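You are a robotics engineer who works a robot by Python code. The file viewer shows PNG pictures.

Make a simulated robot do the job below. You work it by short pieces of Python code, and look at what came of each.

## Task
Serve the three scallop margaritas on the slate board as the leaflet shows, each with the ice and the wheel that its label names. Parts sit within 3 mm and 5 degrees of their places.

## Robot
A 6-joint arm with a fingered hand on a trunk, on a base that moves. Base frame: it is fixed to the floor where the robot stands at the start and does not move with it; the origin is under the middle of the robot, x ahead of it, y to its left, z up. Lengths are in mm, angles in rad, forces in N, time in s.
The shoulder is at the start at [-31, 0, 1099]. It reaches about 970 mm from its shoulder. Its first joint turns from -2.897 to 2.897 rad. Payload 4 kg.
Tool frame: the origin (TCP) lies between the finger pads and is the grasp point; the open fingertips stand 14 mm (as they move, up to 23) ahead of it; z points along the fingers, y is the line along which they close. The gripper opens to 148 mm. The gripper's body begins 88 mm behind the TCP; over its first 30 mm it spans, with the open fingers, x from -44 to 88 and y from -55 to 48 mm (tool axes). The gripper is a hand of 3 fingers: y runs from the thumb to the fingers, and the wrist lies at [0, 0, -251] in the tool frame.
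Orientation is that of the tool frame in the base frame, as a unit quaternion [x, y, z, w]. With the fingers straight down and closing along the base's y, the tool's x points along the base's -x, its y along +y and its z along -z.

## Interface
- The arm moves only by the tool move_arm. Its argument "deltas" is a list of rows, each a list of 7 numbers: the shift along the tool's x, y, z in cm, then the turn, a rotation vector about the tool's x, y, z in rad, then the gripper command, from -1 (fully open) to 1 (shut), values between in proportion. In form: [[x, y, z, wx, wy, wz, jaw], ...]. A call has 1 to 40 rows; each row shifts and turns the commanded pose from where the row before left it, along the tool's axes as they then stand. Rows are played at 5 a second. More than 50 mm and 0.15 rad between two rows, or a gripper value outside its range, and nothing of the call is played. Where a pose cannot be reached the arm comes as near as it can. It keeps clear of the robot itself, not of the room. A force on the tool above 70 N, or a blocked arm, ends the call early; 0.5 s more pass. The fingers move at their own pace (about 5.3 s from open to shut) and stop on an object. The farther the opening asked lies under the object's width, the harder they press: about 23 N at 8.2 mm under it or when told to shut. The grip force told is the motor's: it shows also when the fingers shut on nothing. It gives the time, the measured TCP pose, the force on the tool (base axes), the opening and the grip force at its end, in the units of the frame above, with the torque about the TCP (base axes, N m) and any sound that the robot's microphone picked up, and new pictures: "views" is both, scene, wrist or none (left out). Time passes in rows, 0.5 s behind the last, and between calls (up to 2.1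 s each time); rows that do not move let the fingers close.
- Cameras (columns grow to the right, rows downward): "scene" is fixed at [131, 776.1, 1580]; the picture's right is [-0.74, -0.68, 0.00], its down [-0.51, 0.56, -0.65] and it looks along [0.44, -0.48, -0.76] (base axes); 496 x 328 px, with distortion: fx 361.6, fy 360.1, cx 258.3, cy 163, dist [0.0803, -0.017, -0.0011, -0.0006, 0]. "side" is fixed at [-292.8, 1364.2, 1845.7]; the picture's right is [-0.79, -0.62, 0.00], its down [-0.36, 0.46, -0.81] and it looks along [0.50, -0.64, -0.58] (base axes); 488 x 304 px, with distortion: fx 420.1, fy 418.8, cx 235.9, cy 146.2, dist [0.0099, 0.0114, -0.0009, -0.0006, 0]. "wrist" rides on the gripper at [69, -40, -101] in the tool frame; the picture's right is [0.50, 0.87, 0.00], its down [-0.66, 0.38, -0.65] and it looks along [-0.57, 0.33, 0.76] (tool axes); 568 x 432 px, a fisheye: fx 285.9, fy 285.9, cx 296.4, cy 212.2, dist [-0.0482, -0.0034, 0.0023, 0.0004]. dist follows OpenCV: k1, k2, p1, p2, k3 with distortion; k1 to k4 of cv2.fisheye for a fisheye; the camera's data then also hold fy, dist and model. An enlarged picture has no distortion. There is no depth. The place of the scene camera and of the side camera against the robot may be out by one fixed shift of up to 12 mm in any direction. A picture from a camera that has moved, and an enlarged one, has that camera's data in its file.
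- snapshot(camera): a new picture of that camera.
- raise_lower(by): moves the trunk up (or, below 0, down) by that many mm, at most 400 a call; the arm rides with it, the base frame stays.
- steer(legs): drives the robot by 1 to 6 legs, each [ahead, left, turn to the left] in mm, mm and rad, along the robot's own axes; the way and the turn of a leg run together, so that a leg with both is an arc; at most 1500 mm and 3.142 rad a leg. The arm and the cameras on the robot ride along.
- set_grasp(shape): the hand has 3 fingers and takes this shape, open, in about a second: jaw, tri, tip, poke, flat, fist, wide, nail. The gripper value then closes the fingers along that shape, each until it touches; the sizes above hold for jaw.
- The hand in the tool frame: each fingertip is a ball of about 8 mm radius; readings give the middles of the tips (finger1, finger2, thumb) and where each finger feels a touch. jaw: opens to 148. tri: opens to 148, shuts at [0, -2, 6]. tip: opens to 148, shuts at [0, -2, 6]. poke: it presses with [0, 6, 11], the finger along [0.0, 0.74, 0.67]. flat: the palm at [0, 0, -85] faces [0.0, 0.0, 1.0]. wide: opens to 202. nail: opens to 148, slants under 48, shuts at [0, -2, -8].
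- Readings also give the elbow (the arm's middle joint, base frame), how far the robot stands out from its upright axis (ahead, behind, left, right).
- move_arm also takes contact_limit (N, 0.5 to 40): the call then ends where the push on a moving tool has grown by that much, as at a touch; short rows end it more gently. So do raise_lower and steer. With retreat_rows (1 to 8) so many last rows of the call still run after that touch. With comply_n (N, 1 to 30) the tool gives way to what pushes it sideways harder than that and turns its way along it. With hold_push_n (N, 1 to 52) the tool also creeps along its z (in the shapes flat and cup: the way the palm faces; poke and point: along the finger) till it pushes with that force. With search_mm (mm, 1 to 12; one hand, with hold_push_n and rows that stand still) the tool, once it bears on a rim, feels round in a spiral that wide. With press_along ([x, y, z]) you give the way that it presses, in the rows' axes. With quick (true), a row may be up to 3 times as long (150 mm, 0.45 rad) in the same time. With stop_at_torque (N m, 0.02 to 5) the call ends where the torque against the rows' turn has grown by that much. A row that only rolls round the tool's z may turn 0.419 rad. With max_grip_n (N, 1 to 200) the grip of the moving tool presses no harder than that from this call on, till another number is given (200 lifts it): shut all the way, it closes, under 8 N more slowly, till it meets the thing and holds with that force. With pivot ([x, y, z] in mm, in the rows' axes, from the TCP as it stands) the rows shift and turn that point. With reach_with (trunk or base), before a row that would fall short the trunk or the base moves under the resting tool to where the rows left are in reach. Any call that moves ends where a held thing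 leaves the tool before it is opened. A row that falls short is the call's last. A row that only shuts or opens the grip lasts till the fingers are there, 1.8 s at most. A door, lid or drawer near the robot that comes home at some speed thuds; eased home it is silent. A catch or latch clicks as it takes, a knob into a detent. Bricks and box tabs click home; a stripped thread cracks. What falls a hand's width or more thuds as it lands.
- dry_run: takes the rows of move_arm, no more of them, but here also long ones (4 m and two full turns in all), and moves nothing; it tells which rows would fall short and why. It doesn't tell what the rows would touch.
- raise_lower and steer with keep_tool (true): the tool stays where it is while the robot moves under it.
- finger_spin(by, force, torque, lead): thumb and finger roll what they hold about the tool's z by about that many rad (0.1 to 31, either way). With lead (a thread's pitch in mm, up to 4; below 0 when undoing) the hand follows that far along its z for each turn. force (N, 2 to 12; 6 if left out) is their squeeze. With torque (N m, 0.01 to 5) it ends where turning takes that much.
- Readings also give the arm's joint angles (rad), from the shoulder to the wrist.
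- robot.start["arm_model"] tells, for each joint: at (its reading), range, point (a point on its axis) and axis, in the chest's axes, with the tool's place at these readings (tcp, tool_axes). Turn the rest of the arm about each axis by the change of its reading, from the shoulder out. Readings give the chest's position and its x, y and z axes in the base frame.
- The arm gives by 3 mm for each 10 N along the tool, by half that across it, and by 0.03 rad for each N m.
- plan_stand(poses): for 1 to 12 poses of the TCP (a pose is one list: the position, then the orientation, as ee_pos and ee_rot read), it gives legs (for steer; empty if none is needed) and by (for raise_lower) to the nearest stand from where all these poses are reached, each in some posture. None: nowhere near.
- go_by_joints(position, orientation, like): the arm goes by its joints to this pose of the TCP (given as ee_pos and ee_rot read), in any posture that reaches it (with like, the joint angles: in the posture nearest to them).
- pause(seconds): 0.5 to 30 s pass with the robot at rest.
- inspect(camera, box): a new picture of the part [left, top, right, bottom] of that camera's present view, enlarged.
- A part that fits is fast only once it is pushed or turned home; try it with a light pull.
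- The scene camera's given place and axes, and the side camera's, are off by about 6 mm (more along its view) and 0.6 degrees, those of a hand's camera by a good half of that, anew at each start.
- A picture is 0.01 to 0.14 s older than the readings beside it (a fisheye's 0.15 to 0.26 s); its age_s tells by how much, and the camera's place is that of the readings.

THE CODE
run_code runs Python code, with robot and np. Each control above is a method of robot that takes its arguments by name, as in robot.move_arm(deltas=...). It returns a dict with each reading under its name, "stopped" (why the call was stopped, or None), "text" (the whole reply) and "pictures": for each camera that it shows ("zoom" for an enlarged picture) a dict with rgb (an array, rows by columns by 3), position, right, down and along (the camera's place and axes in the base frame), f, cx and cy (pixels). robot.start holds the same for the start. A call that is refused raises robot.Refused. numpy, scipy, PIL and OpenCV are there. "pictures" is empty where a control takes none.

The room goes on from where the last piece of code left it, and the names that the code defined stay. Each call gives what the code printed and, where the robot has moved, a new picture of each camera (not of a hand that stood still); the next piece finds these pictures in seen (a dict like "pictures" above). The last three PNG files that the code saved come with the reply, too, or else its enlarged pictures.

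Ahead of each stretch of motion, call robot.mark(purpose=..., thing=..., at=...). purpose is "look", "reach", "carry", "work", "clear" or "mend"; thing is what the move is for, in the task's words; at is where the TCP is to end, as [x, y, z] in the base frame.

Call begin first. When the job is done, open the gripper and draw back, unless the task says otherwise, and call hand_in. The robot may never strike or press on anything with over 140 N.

Request:
begin()

```text
The code runs in /workdir/runs/start0.
t: 0.0
ee_pos: [391.9, -91.9, 1048.7]
ee_rot: [0.0, 1.0, 0.0, 0.0]
contact_force: [1.4, -0.4, 1.0]
moment: [-0.03, 0.0, 0.03]
finger_gap: 148.0
gripper_force: 0.1
shape: jaw
fingertips: [[70.4, 41.5, 5.3], [-71.1, 41.3, 6.0], [0.2, -81.4, 6.8]]
joint angles: [0.232, 0.079, 0.0, 1.92, 0.042, 0.993, -1.824]
elbow: [92.1, -15.0, 1455.4]
trunk travel left (down, up): [-251.0, 66.0]
robot x, y, heading: [0.2, 1.4, -0.001]
stands out: [474.0, 292.0, 336.0, 260.0]
chest position: [-59.8, -0.7, 1103.9]
chest axes: [[0.9881, 0.0, -0.1536], [0.0, 1.0, 0.0], [0.1536, 0.0, 0.9881]]
at 0 s; pictures: scene, wrist, side
```

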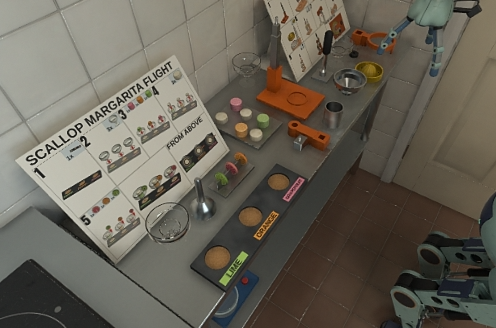

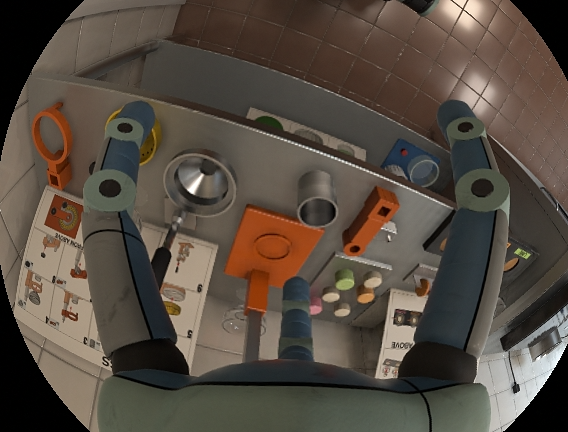

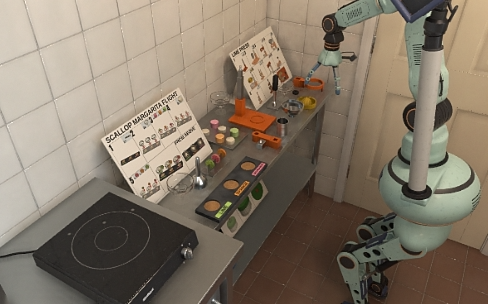

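```python
from PIL import Image
import cv2
print(robot.start.keys())
print(robot.start['arm_model'])
def insp(cam,box,name=None):
    r=robot.inspect(camera=cam,box=box)
    p=r['pictures']['zoom']
    if name: Image.fromarray(p['rgb']).save(name)
    return p
p=insp('scene',[10,50,240,270],'a.png')
print({k:v for k,v in p.items() if k!='rgb'},p['rgb'].shape)
p=insp('scene',[130,140,320,310],'b.png')
p=insp('scene',[190,30,350,190],'c.png')
```

```text
dict_keys(['stopped', 'text', 't', 'ee_pos', 'ee_rot', 'contact_force', 'moment', 'finger_gap', 'gripper_force', 'shape', 'fingertips', 'joint angles', 'elbow', 'trunk travel left (down, up)', 'robot x, y, heading', 'stands out', 'chest position', 'chest axes', 'pictures', 'arm_model'])
{'at': [0.23195, 0.07802, 0.0, 1.92004, 0.04224, 0.99327, -1.82317], 'range': [[-2.86234, 2.86234], [-1.46608, 2.05949], [0.0, 0.0], [0.03491, 2.56563], [-2.86234, 2.86234], [-2.00713, 2.00713], [-3.00197, 3.00197]], 'point': [[30.0, 0.0, -167.5], [30.0, 0.0, 0.0], [38.5, -2.0, 112.0], [95.3, -15.4, 370.3], [208.6, -42.2, 359.1], [416.8, -91.4, 261.6], [427.5, -91.4, 192.5]], 'axis': [[0.0, 0.0, -1.0], [0.2299, 0.9732, 0.0], [0.0, 0.0, 0.0], [0.2299, 0.9732, 0.0], [0.8857, -0.2092, -0.4145], [0.2467, 0.9683, 0.0384], [0.1539, 0.0, -0.9881]], 'slides': [False, False, False, False, False, False, False], 'tcp': [455.3, -91.4, 14.0], 'tool_axes': [[-0.9881, 0.0, -0.1539], [0.0, 1.0, 0.0], [0.1539, 0.0, -0.9881]]}
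{'position': array([ 131. ,  776.1, 1580. ]), 'right': array([-0.7372, -0.6757,  0.    ]), 'down': array([-0.5131,  0.5598, -0.6506]), 'along': array([ 0.4396, -0.4796, -0.7594]), 'f': 534.8, 'cx': 370.9, 'cy': 166.3, 'age_s': 0.037} (324, 496, 3)
at 0 s; pictures: a.png, b.png, c.png
```

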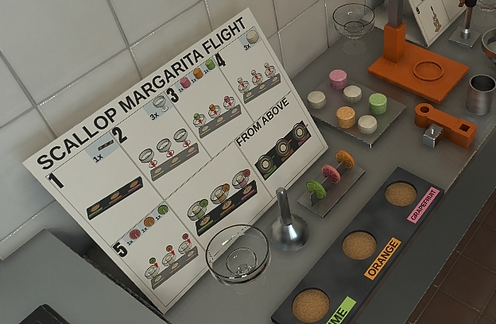

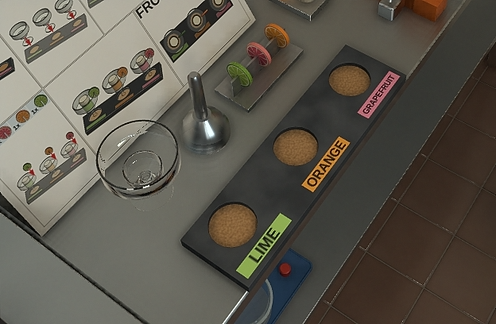

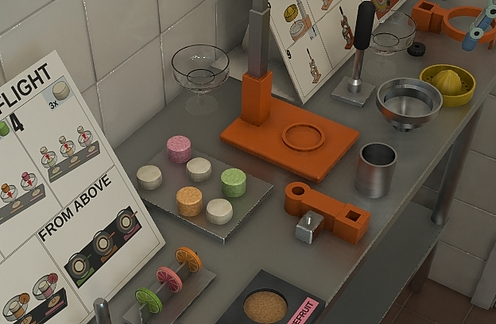

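```python
def big(cam,box,name,s=2):
    p=insp(cam,box)
    im=Image.fromarray(p['rgb']); im=im.resize((im.width*s,im.height*s),Image.LANCZOS); im.save(name); return p
p=big('scene',[75,105,155,180],'a.png')
p=big('scene',[120,65,205,145],'b.png')
p=big('scene',[70,180,155,250],'c.png')
```

```text
at 0 s; pictures: a.png, b.png, c.png
```

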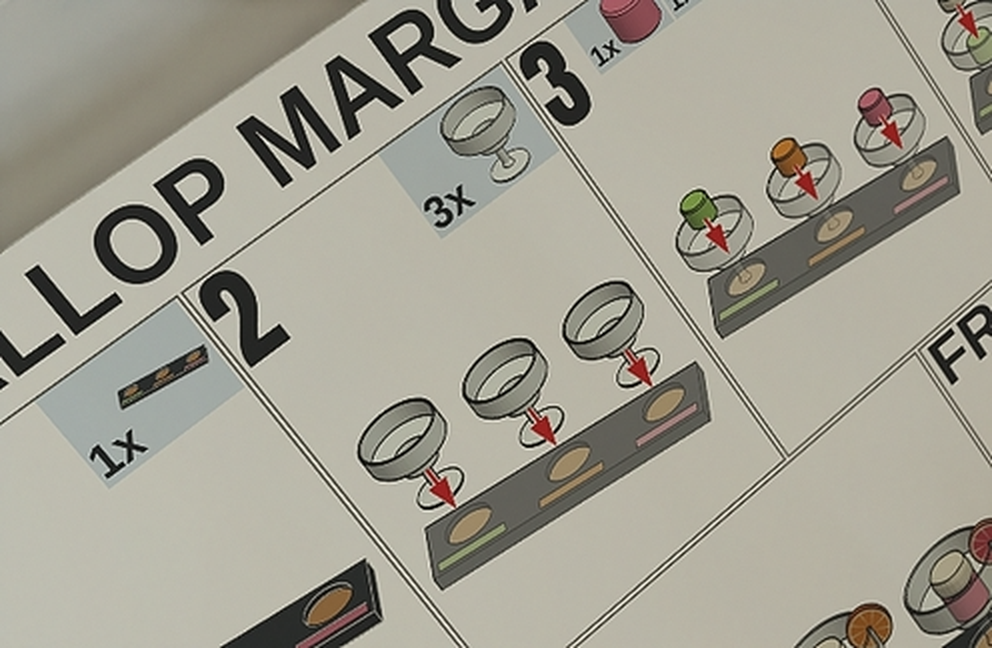

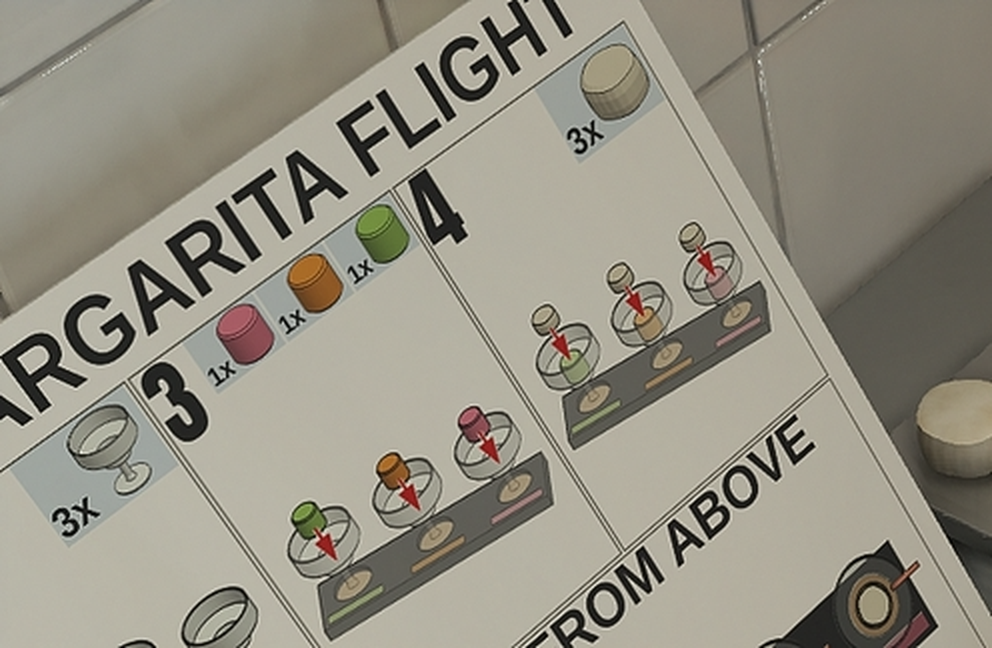

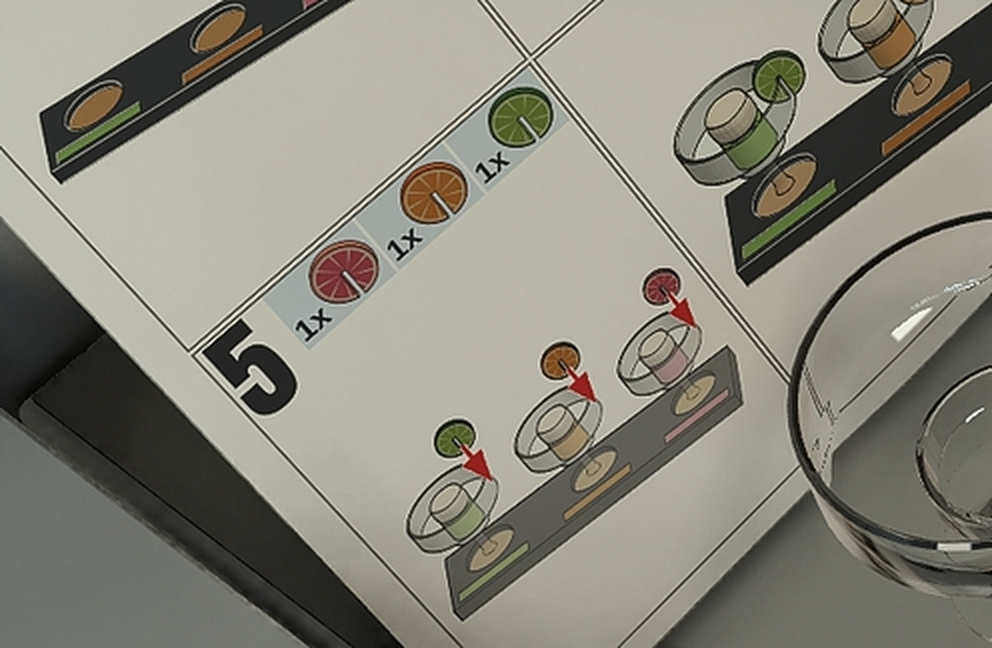

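```python
p=big('scene',[125,155,190,215],'a.png')
p=big('scene',[165,120,230,180],'b.png')
p=big('scene',[200,145,265,200],'c.png')
```

```text
at 0 s; pictures: a.png, b.png, c.png
```

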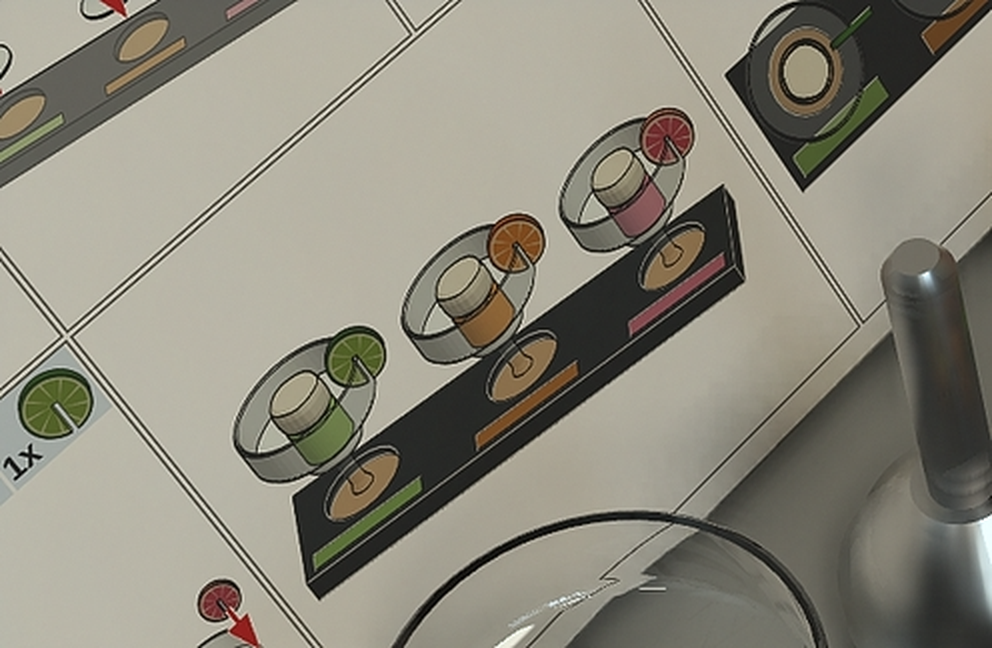

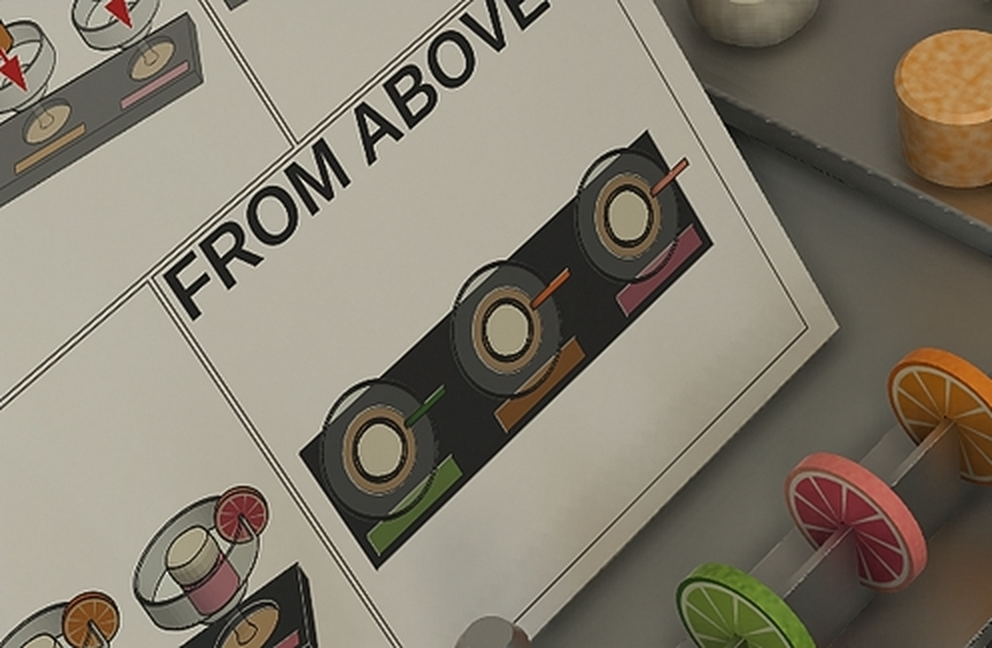

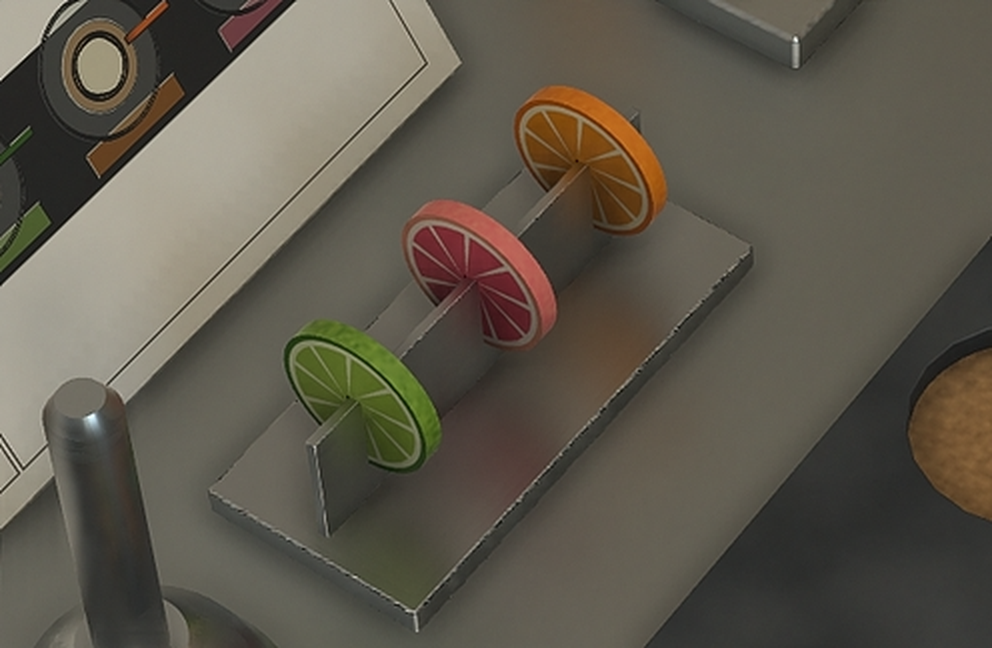

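```python
p=big('scene',[135,170,225,260],'a.png')
p=big('scene',[220,30,300,100],'b.png')
p=big('scene',[305,15,400,100],'c.png')
```

```text
at 0 s; pictures: a.png, b.png, c.png
```

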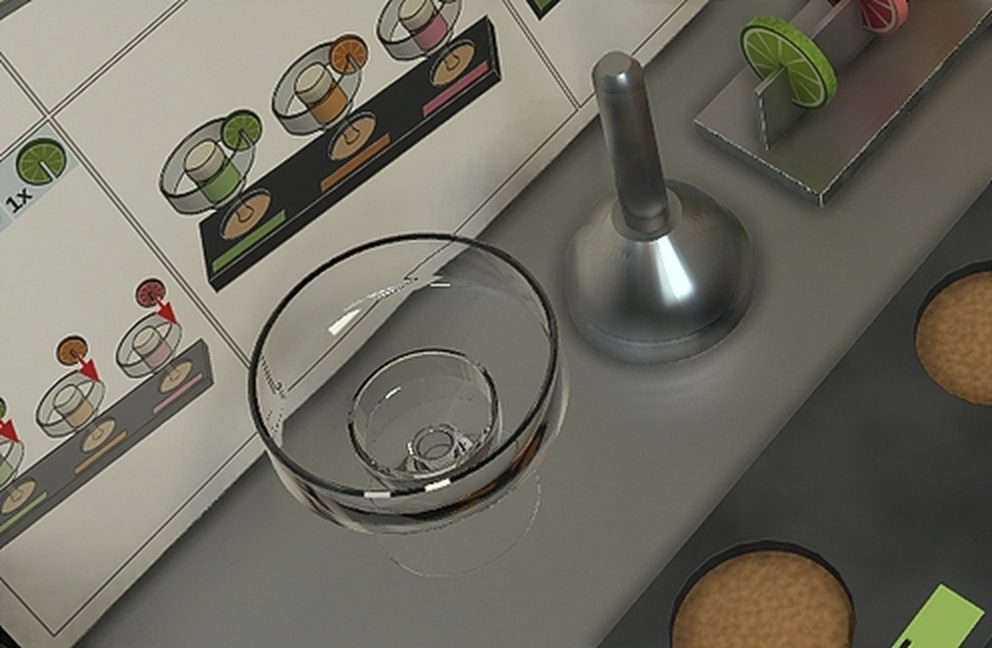

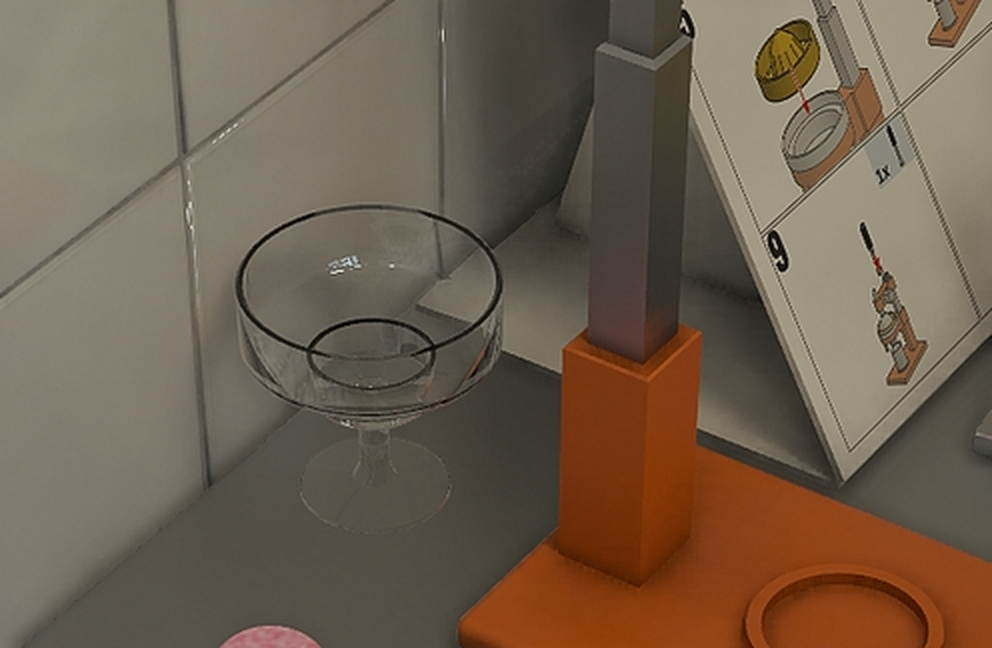

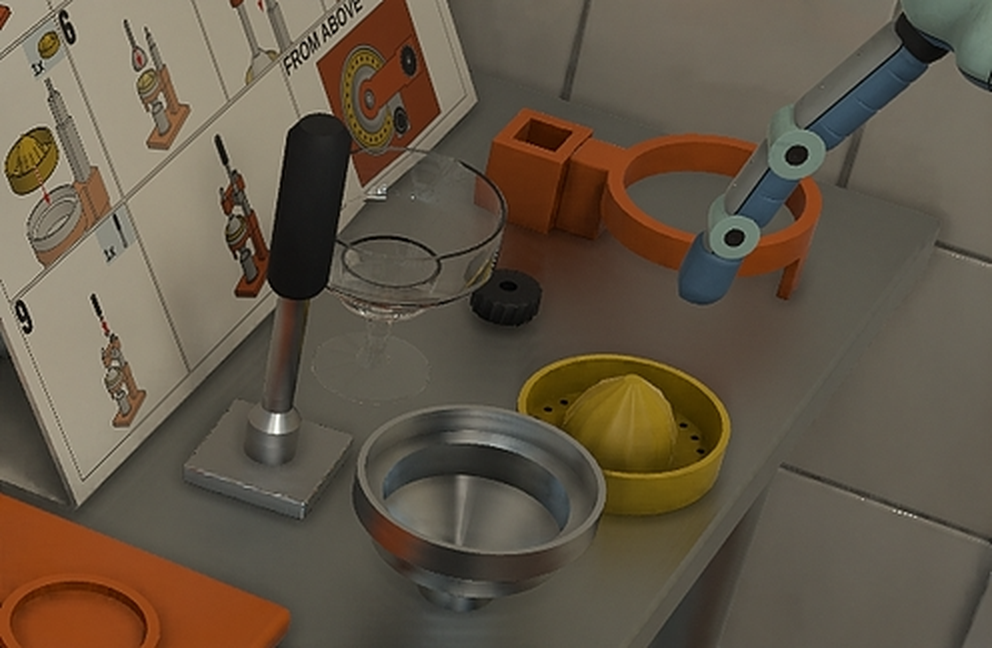

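```python
p=big('side',[150,130,280,230],'a.png')
p=big('side',[190,70,300,160],'b.png')
p=big('side',[250,55,335,125],'c.png')
```

```text
at 0 s; pictures: a.png, b.png, c.png
```

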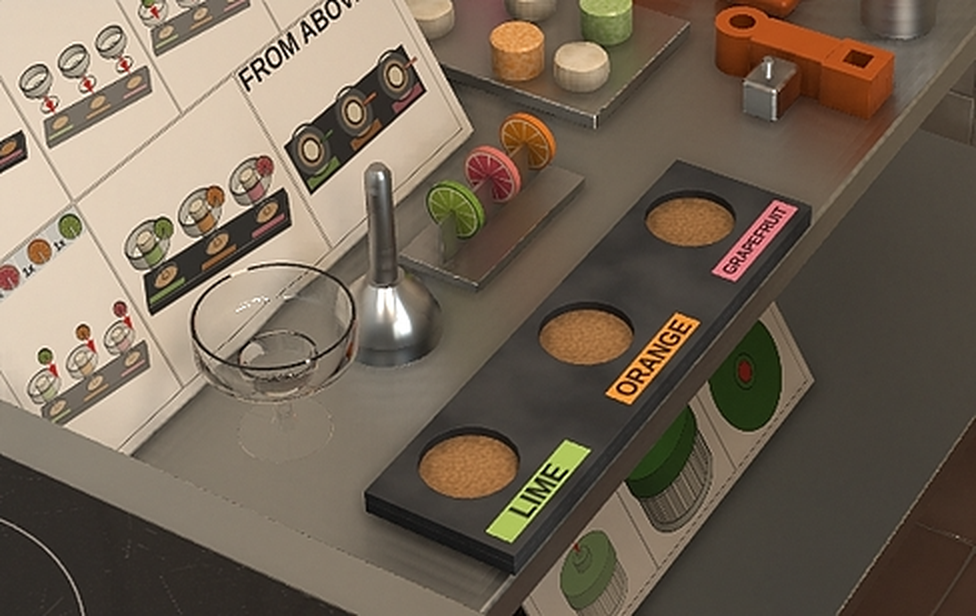

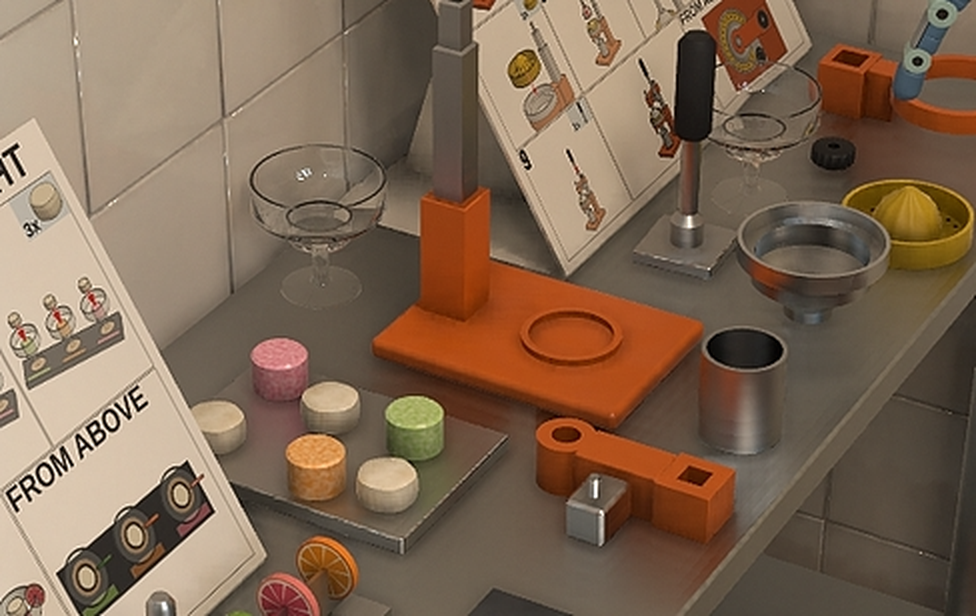

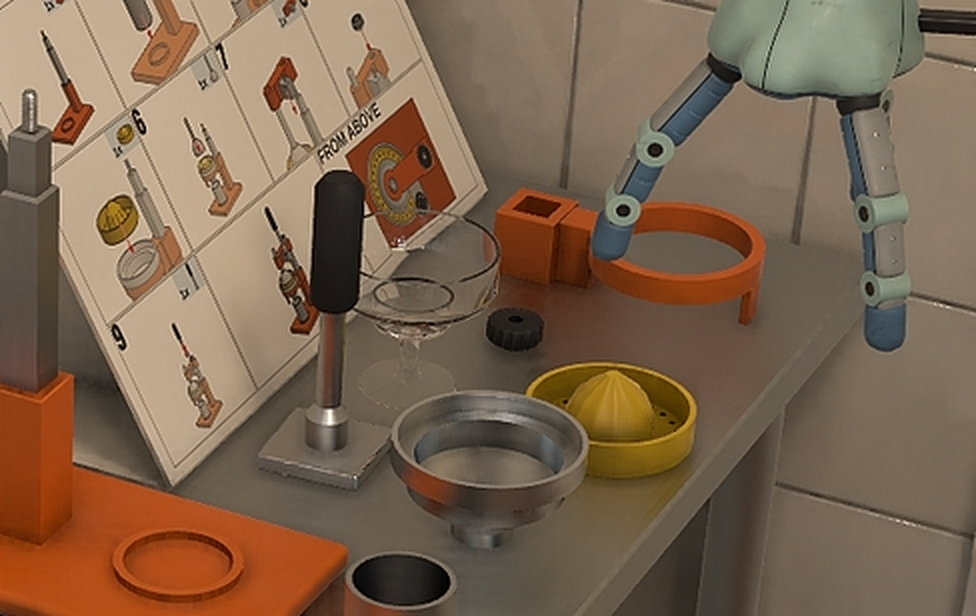

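```python
from scipy.spatial.transform import Rotation as Rot
for c,p in robot.start['pictures'].items(): print(c,{k:v for k,v in p.items() if k!='rgb'})
W1=big('wrist',[200,180,400,350],'a.png'); print({k:v for k,v in W1.items() if k!='rgb'},W1['rgb'].shape)
W2=big('wrist',[80,130,260,300],'b.png')
W3=big('wrist',[380,180,568,330],'c.png')
```

```text
scene {'position': array([ 131. ,  776.1, 1580. ]), 'right': array([-0.7372, -0.6757,  0.    ]), 'down': array([-0.5131,  0.5598, -0.6506]), 'along': array([ 0.4396, -0.4796, -0.7594]), 'f': 361.6, 'cx': 258.3, 'cy': 163.0, 'fy': 360.1, 'dist': array([ 0.0803, -0.017 , -0.0011, -0.0006,  0.    ]), 'model': 'radial', 'age_s': 0.037}
wrist {'position': array([ 322.3, -130.9, 1147.9]), 'right': array([-4.996e-01,  8.662e-01, -7.000e-04]), 'down': array([0.6559, 0.3789, 0.6529]), 'along': array([ 0.5659,  0.3258, -0.7575]), 'f': 285.9, 'cx': 296.4, 'cy': 212.2, 'fy': 285.9, 'dist': array([-0.0482, -0.0034,  0.0023,  0.0004]), 'model': 'fisheye', 'age_s': 0.193}
side {'position': array([-292.8, 1364.2, 1845.7]), 'right': array([-0.7866, -0.6174,  0.    ]), 'down': array([-0.3597,  0.4583, -0.8127]), 'along': array([ 0.5018, -0.6393, -0.5826]), 'f': 420.1, 'cx': 235.9, 'cy': 146.2, 'fy': 418.8, 'dist': array([ 0.0099,  0.0114, -0.0009, -0.0006,  0.    ]), 'model': 'radial', 'age_s': 0.047}
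{'position': array([ 322.3, -130.9, 1147.9]), 'right': array([-4.996e-01,  8.662e-01, -7.000e-04]), 'down': array([0.6559, 0.3789, 0.6529]), 'along': array([ 0.5659,  0.3258, -0.7575]), 'f': 696.8, 'cx': 272.3, 'cy': 128.9, 'age_s': 0.193} (568, 568, 3)
at 0 s; pictures: a.png, b.png, c.png
```

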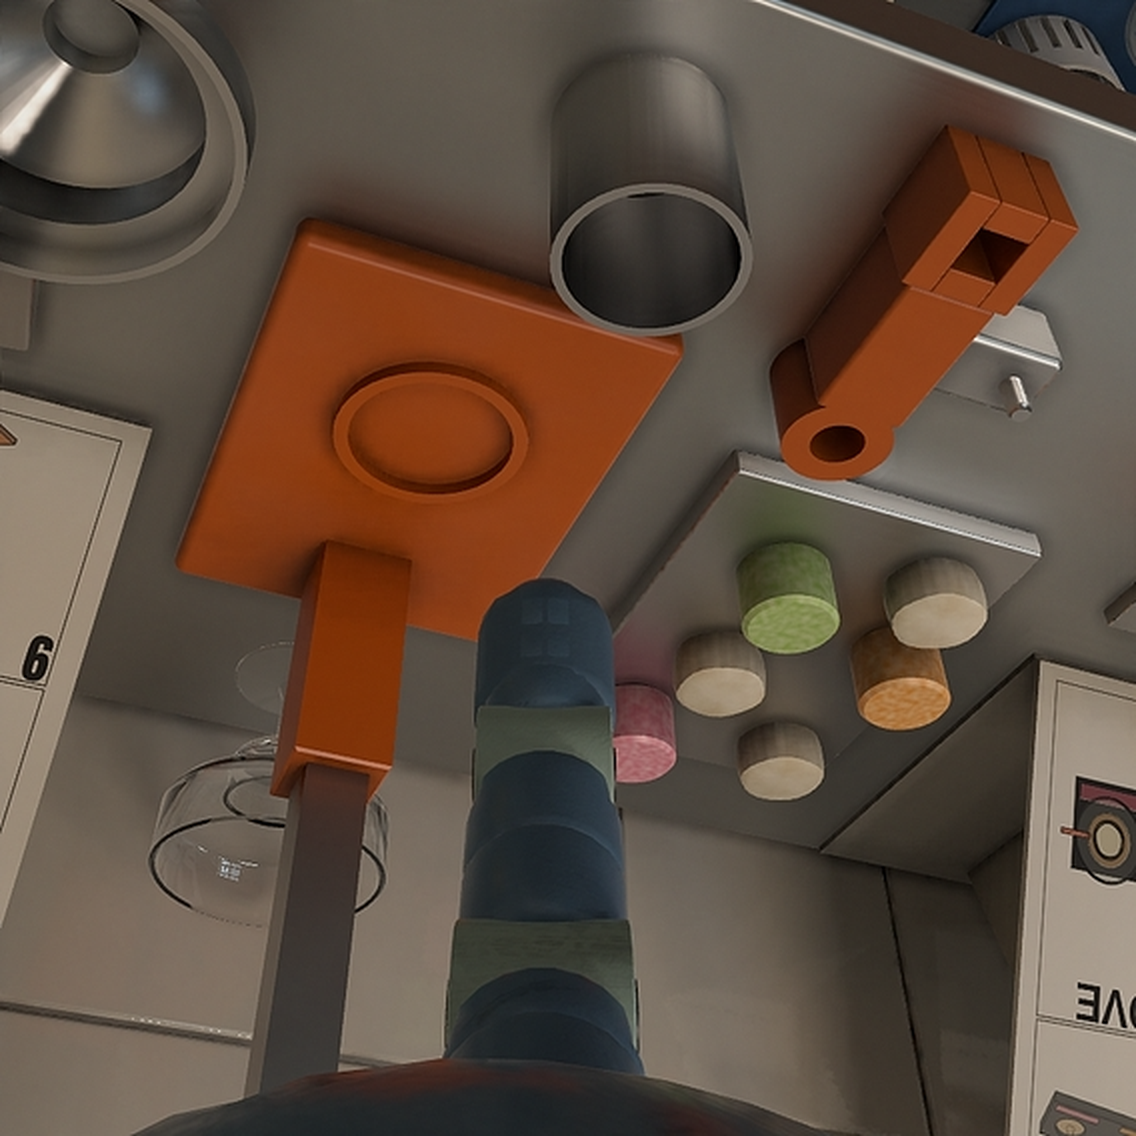

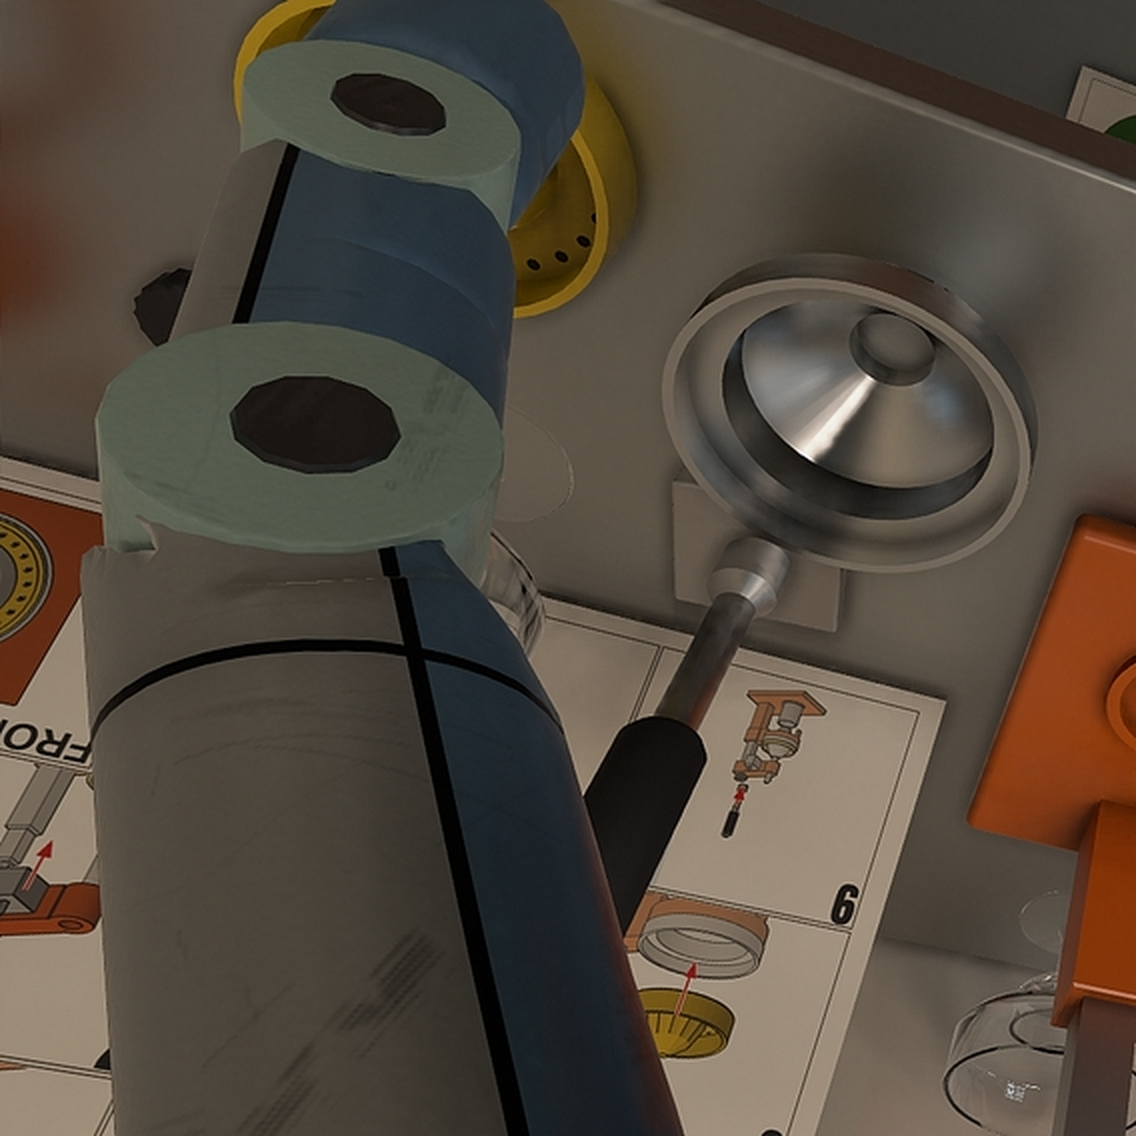

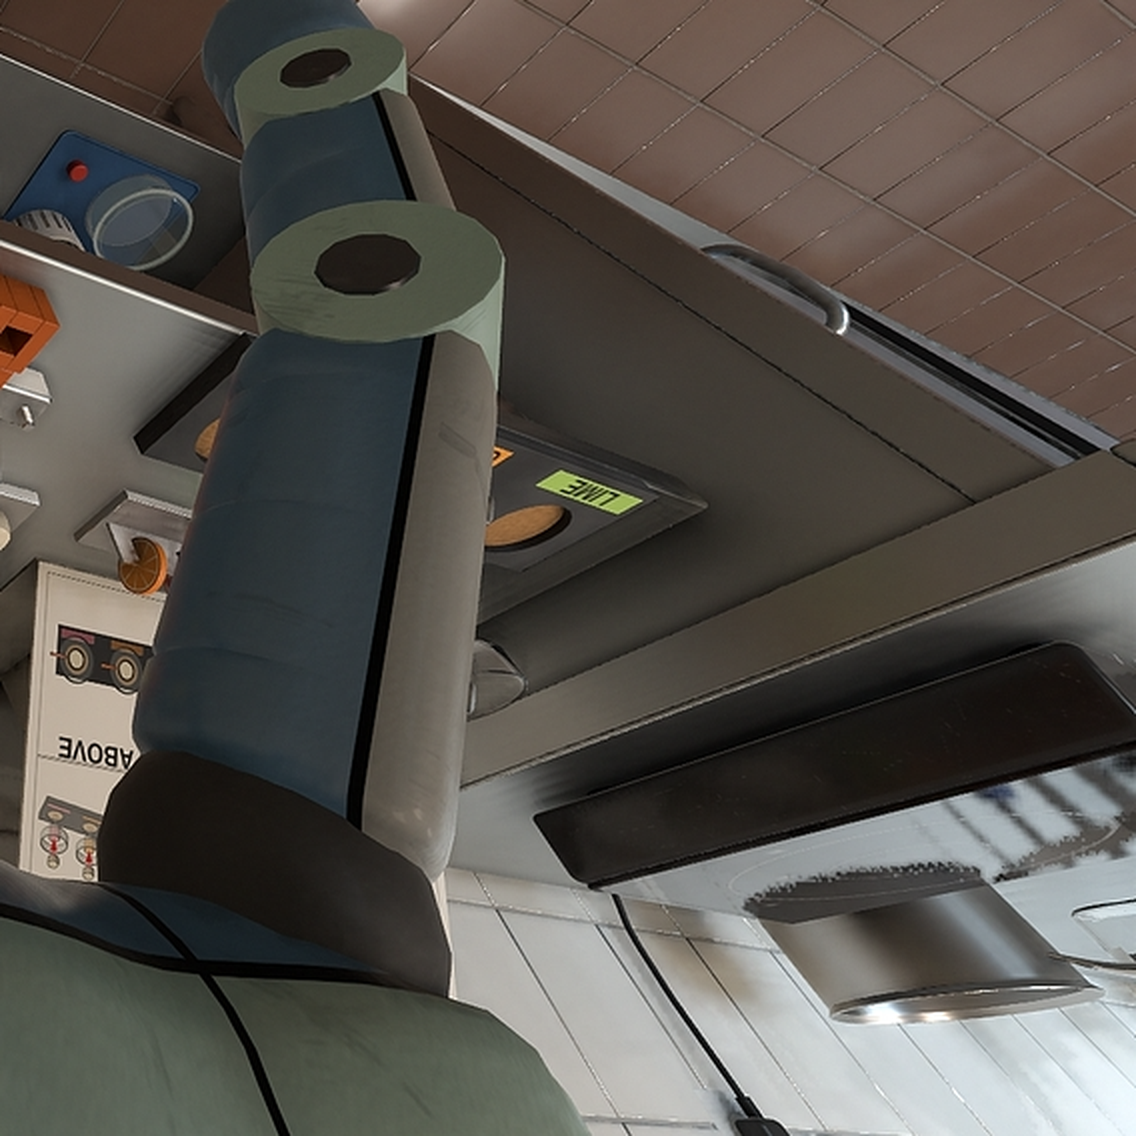

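```python
def camK(p): return {k:(np.array(v) if hasattr(v,'__len__') and not isinstance(v,str) else v) for k,v in p.items() if k!='rgb'}
def axes(p):
    R=np.array([p['right'],p['down'],p['along']],float).T
    u,s,vt=np.linalg.svd(R); return u@vt
def mosaic(cam,box,step,F,pad=4):
    tiles=[]
    xs=np.arange(box[0],box[2],step[0]); ys=np.arange(box[1],box[3],step[1])
    for y in ys:
        for x in xs:
            try: tiles.append(insp(cam,[int(max(0,x-pad)),int(max(0,y-pad)),int(min(box[2],x+step[0]+pad)),int(min(box[3],y+step[1]+pad))]))
            except robot.Refused as e: print('ref',x,y,e)
    R0=axes(tiles[0])
    lo=np.array([1e9,1e9]);hi=-lo
    for t in tiles:
        assert np.allclose(axes(t),R0,atol=2e-3)
        h,w=t['rgb'].shape[:2]
        lo=np.minimum(lo,[(0-t['cx'])/t['f']*F,(0-t['cy'])/t['f']*F]); hi=np.maximum(hi,[(w-1-t['cx'])/t['f']*F,(h-1-t['cy'])/t['f']*F])
    lo=np.floor(lo);W,H=(hi-lo).astype(int)
    out=np.zeros((H,W,3),np.uint8);best=np.zeros((H,W),np.float32)
    for t in tiles:
        h,w=t['rgb'].shape[:2]; s=F/t['f']
        M=np.array([[s,0,-t['cx']*s-lo[0]],[0,s,-t['cy']*s-lo[1]]])
        im=cv2.warpAffine(t['rgb'],M,(W,H),flags=cv2.INTER_CUBIC)
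        yy,xx=np.mgrid[:h,:w]; wt=np.minimum(np.minimum(xx,w-1-xx),np.minimum(yy,h-1-yy)).astype(np.float32)
        wt=cv2.warpAffine(wt,M,(W,H)); m=wt>best; out[m]=im[m]; best[m]=wt[m]
    d=camK(tiles[0]); d.update(f=F,cx=-lo[0],cy=-lo[1],rgb=out); return d
import time
t0=time.time()
MS=mosaic('scene',[0,0,440,328],(74,47),2170)
print(time.time()-t0,MS['rgb'].shape,MS['cx'],MS['cy'])
MD=mosaic('side',[90,0,380,250],(73,42),2520)
print(time.time()-t0,MD['rgb'].shape,MD['cx'],MD['cy'])
Image.fromarray(MS['rgb']).save('MS.png');Image.fromarray(MD['rgb']).save('MD.png')
```

```text
19.214343786239624 (1960, 2613, 3) 1506.0 977.0
28.859750747680664 (1537, 1774, 3) 898.0 893.0
at 0 s; pictures: MD.png
```

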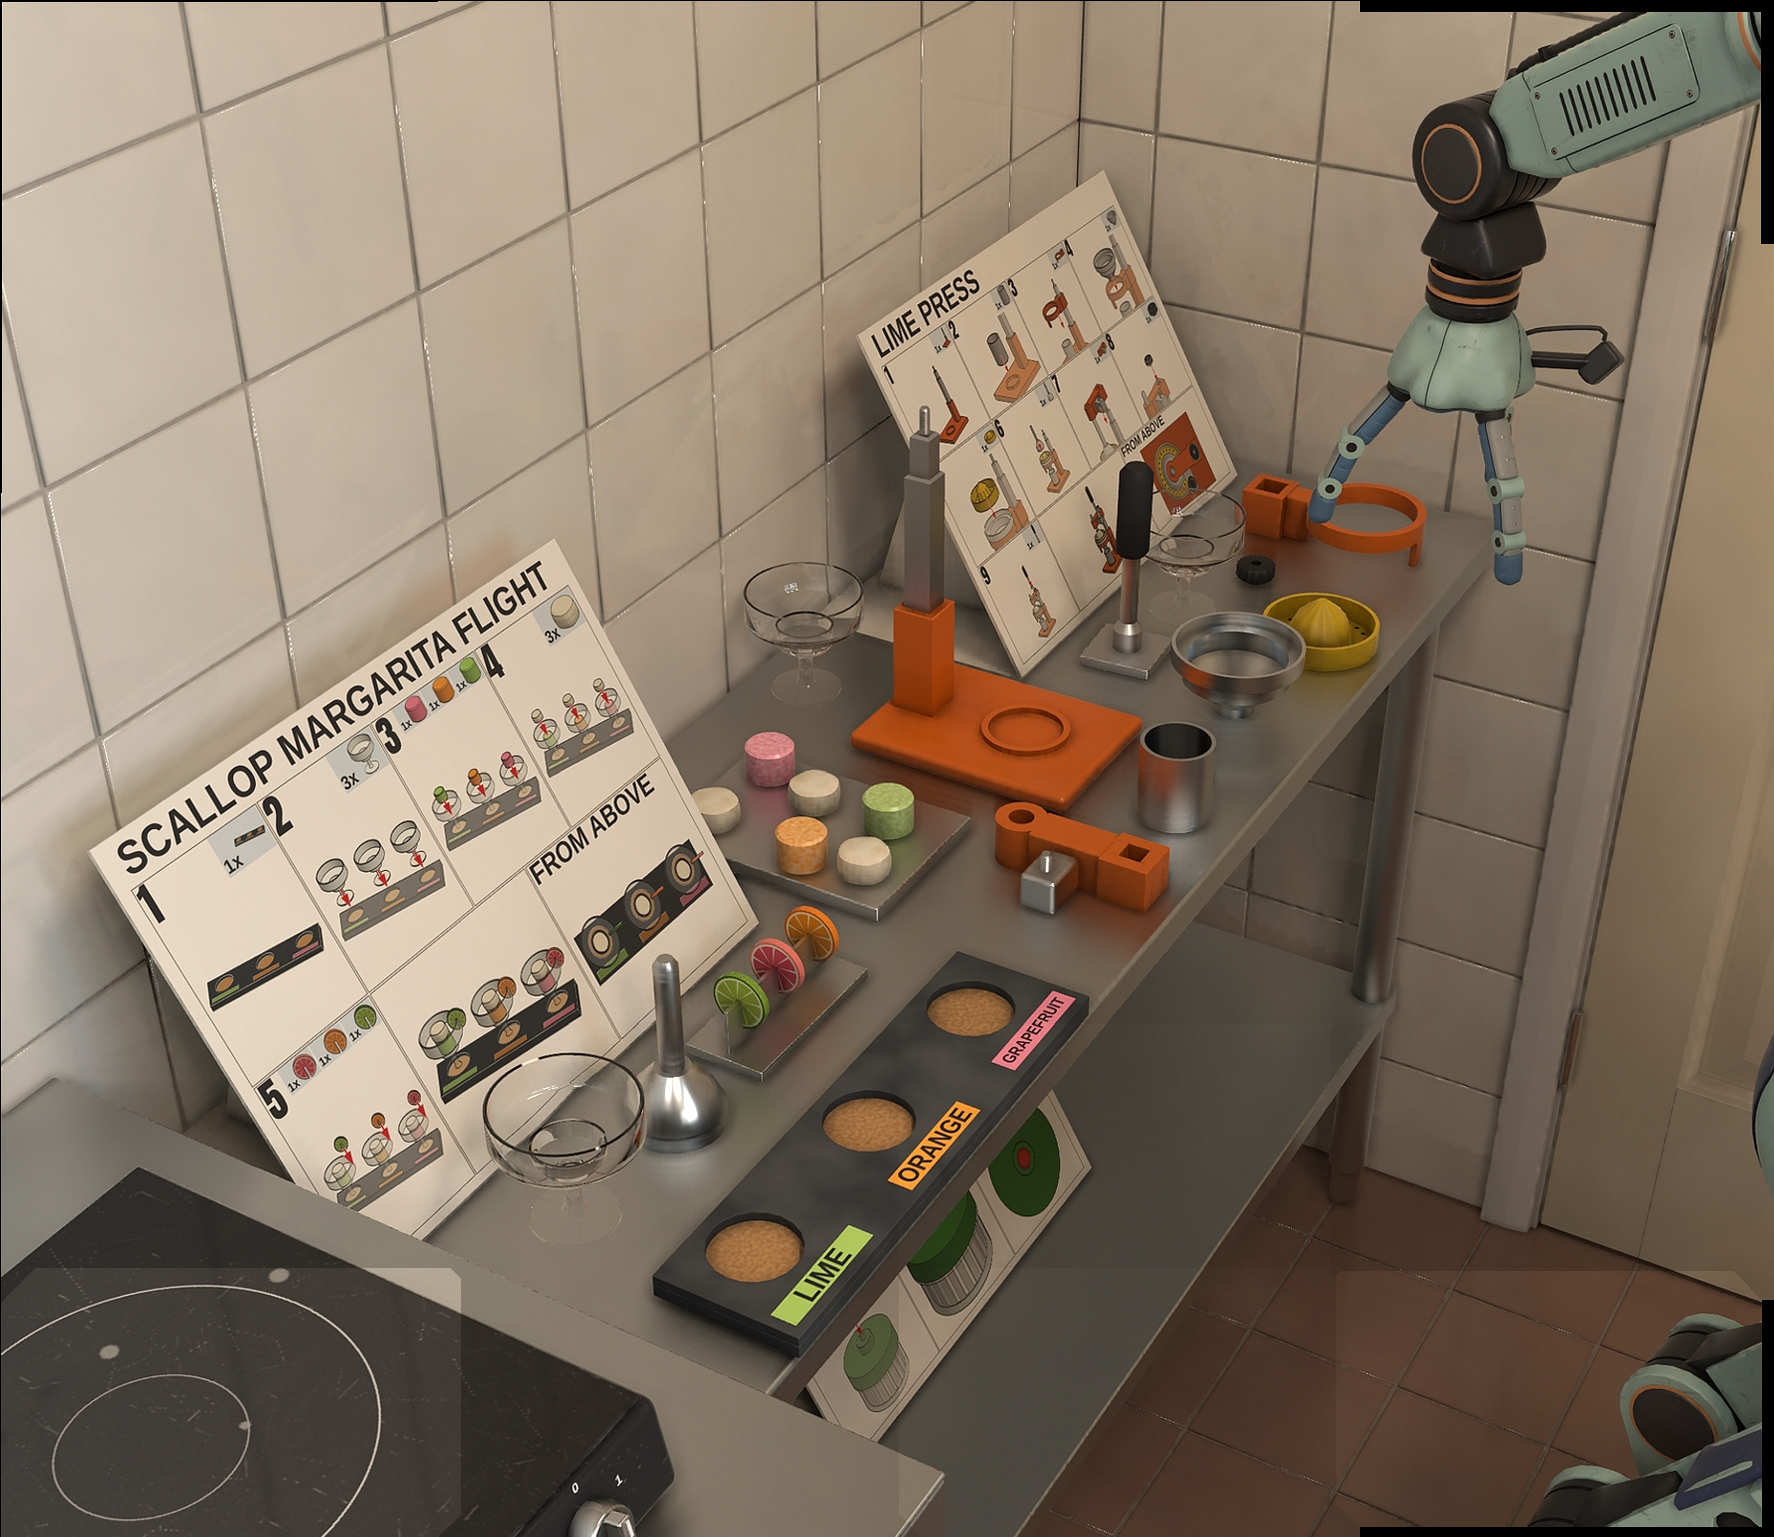

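```python
MW0=mosaic('wrist',[130,100,480,370],(70,68),1300,pad=8)
print(MW0['rgb'].shape,MW0['cx'],MW0['cy'])
def crop(M,box,name,s=1,grid=100,gamma=1.0):
    x0,y0,x1,y1=[int(v) for v in box]
    im=Image.fromarray(M['rgb']).crop((x0,y0,x1,y1)); im=im.resize((int(im.width*s),int(im.height*s)),Image.BICUBIC); a=np.array(im)
    if gamma!=1: a=(255*(a/255.)**gamma).astype(np.uint8)
    if grid:
        for x in range(-(-x0//grid)*grid,x1,grid):
            u=int(round((x-x0+.5)*s-.5)); cv2.line(a,(u,0),(u,10),(255,255,0),1); cv2.putText(a,str(x),(u+2,20),0,.4,(255,255,0),1)
        for y in range(-(-y0//grid)*grid,y1,grid):
            v=int(round((y-y0+.5)*s-.5)); cv2.line(a,(0,v),(10,v),(255,255,0),1); cv2.putText(a,str(y),(12,v+4),0,.4,(255,255,0),1)
    if name: Image.fromarray(a).save(name)
    return a
crop(MS,[1100,0,2600,1100],'a.png');crop(MS,[600,800,2000,1900],'b.png')
crop(MW0,[0,0,MW0['rgb'].shape[1],MW0['rgb'].shape[0]],'c.png')
```

```text
(1799, 2297, 3) 1105.0 745.0
at 0 s; pictures: a.png, b.png
```

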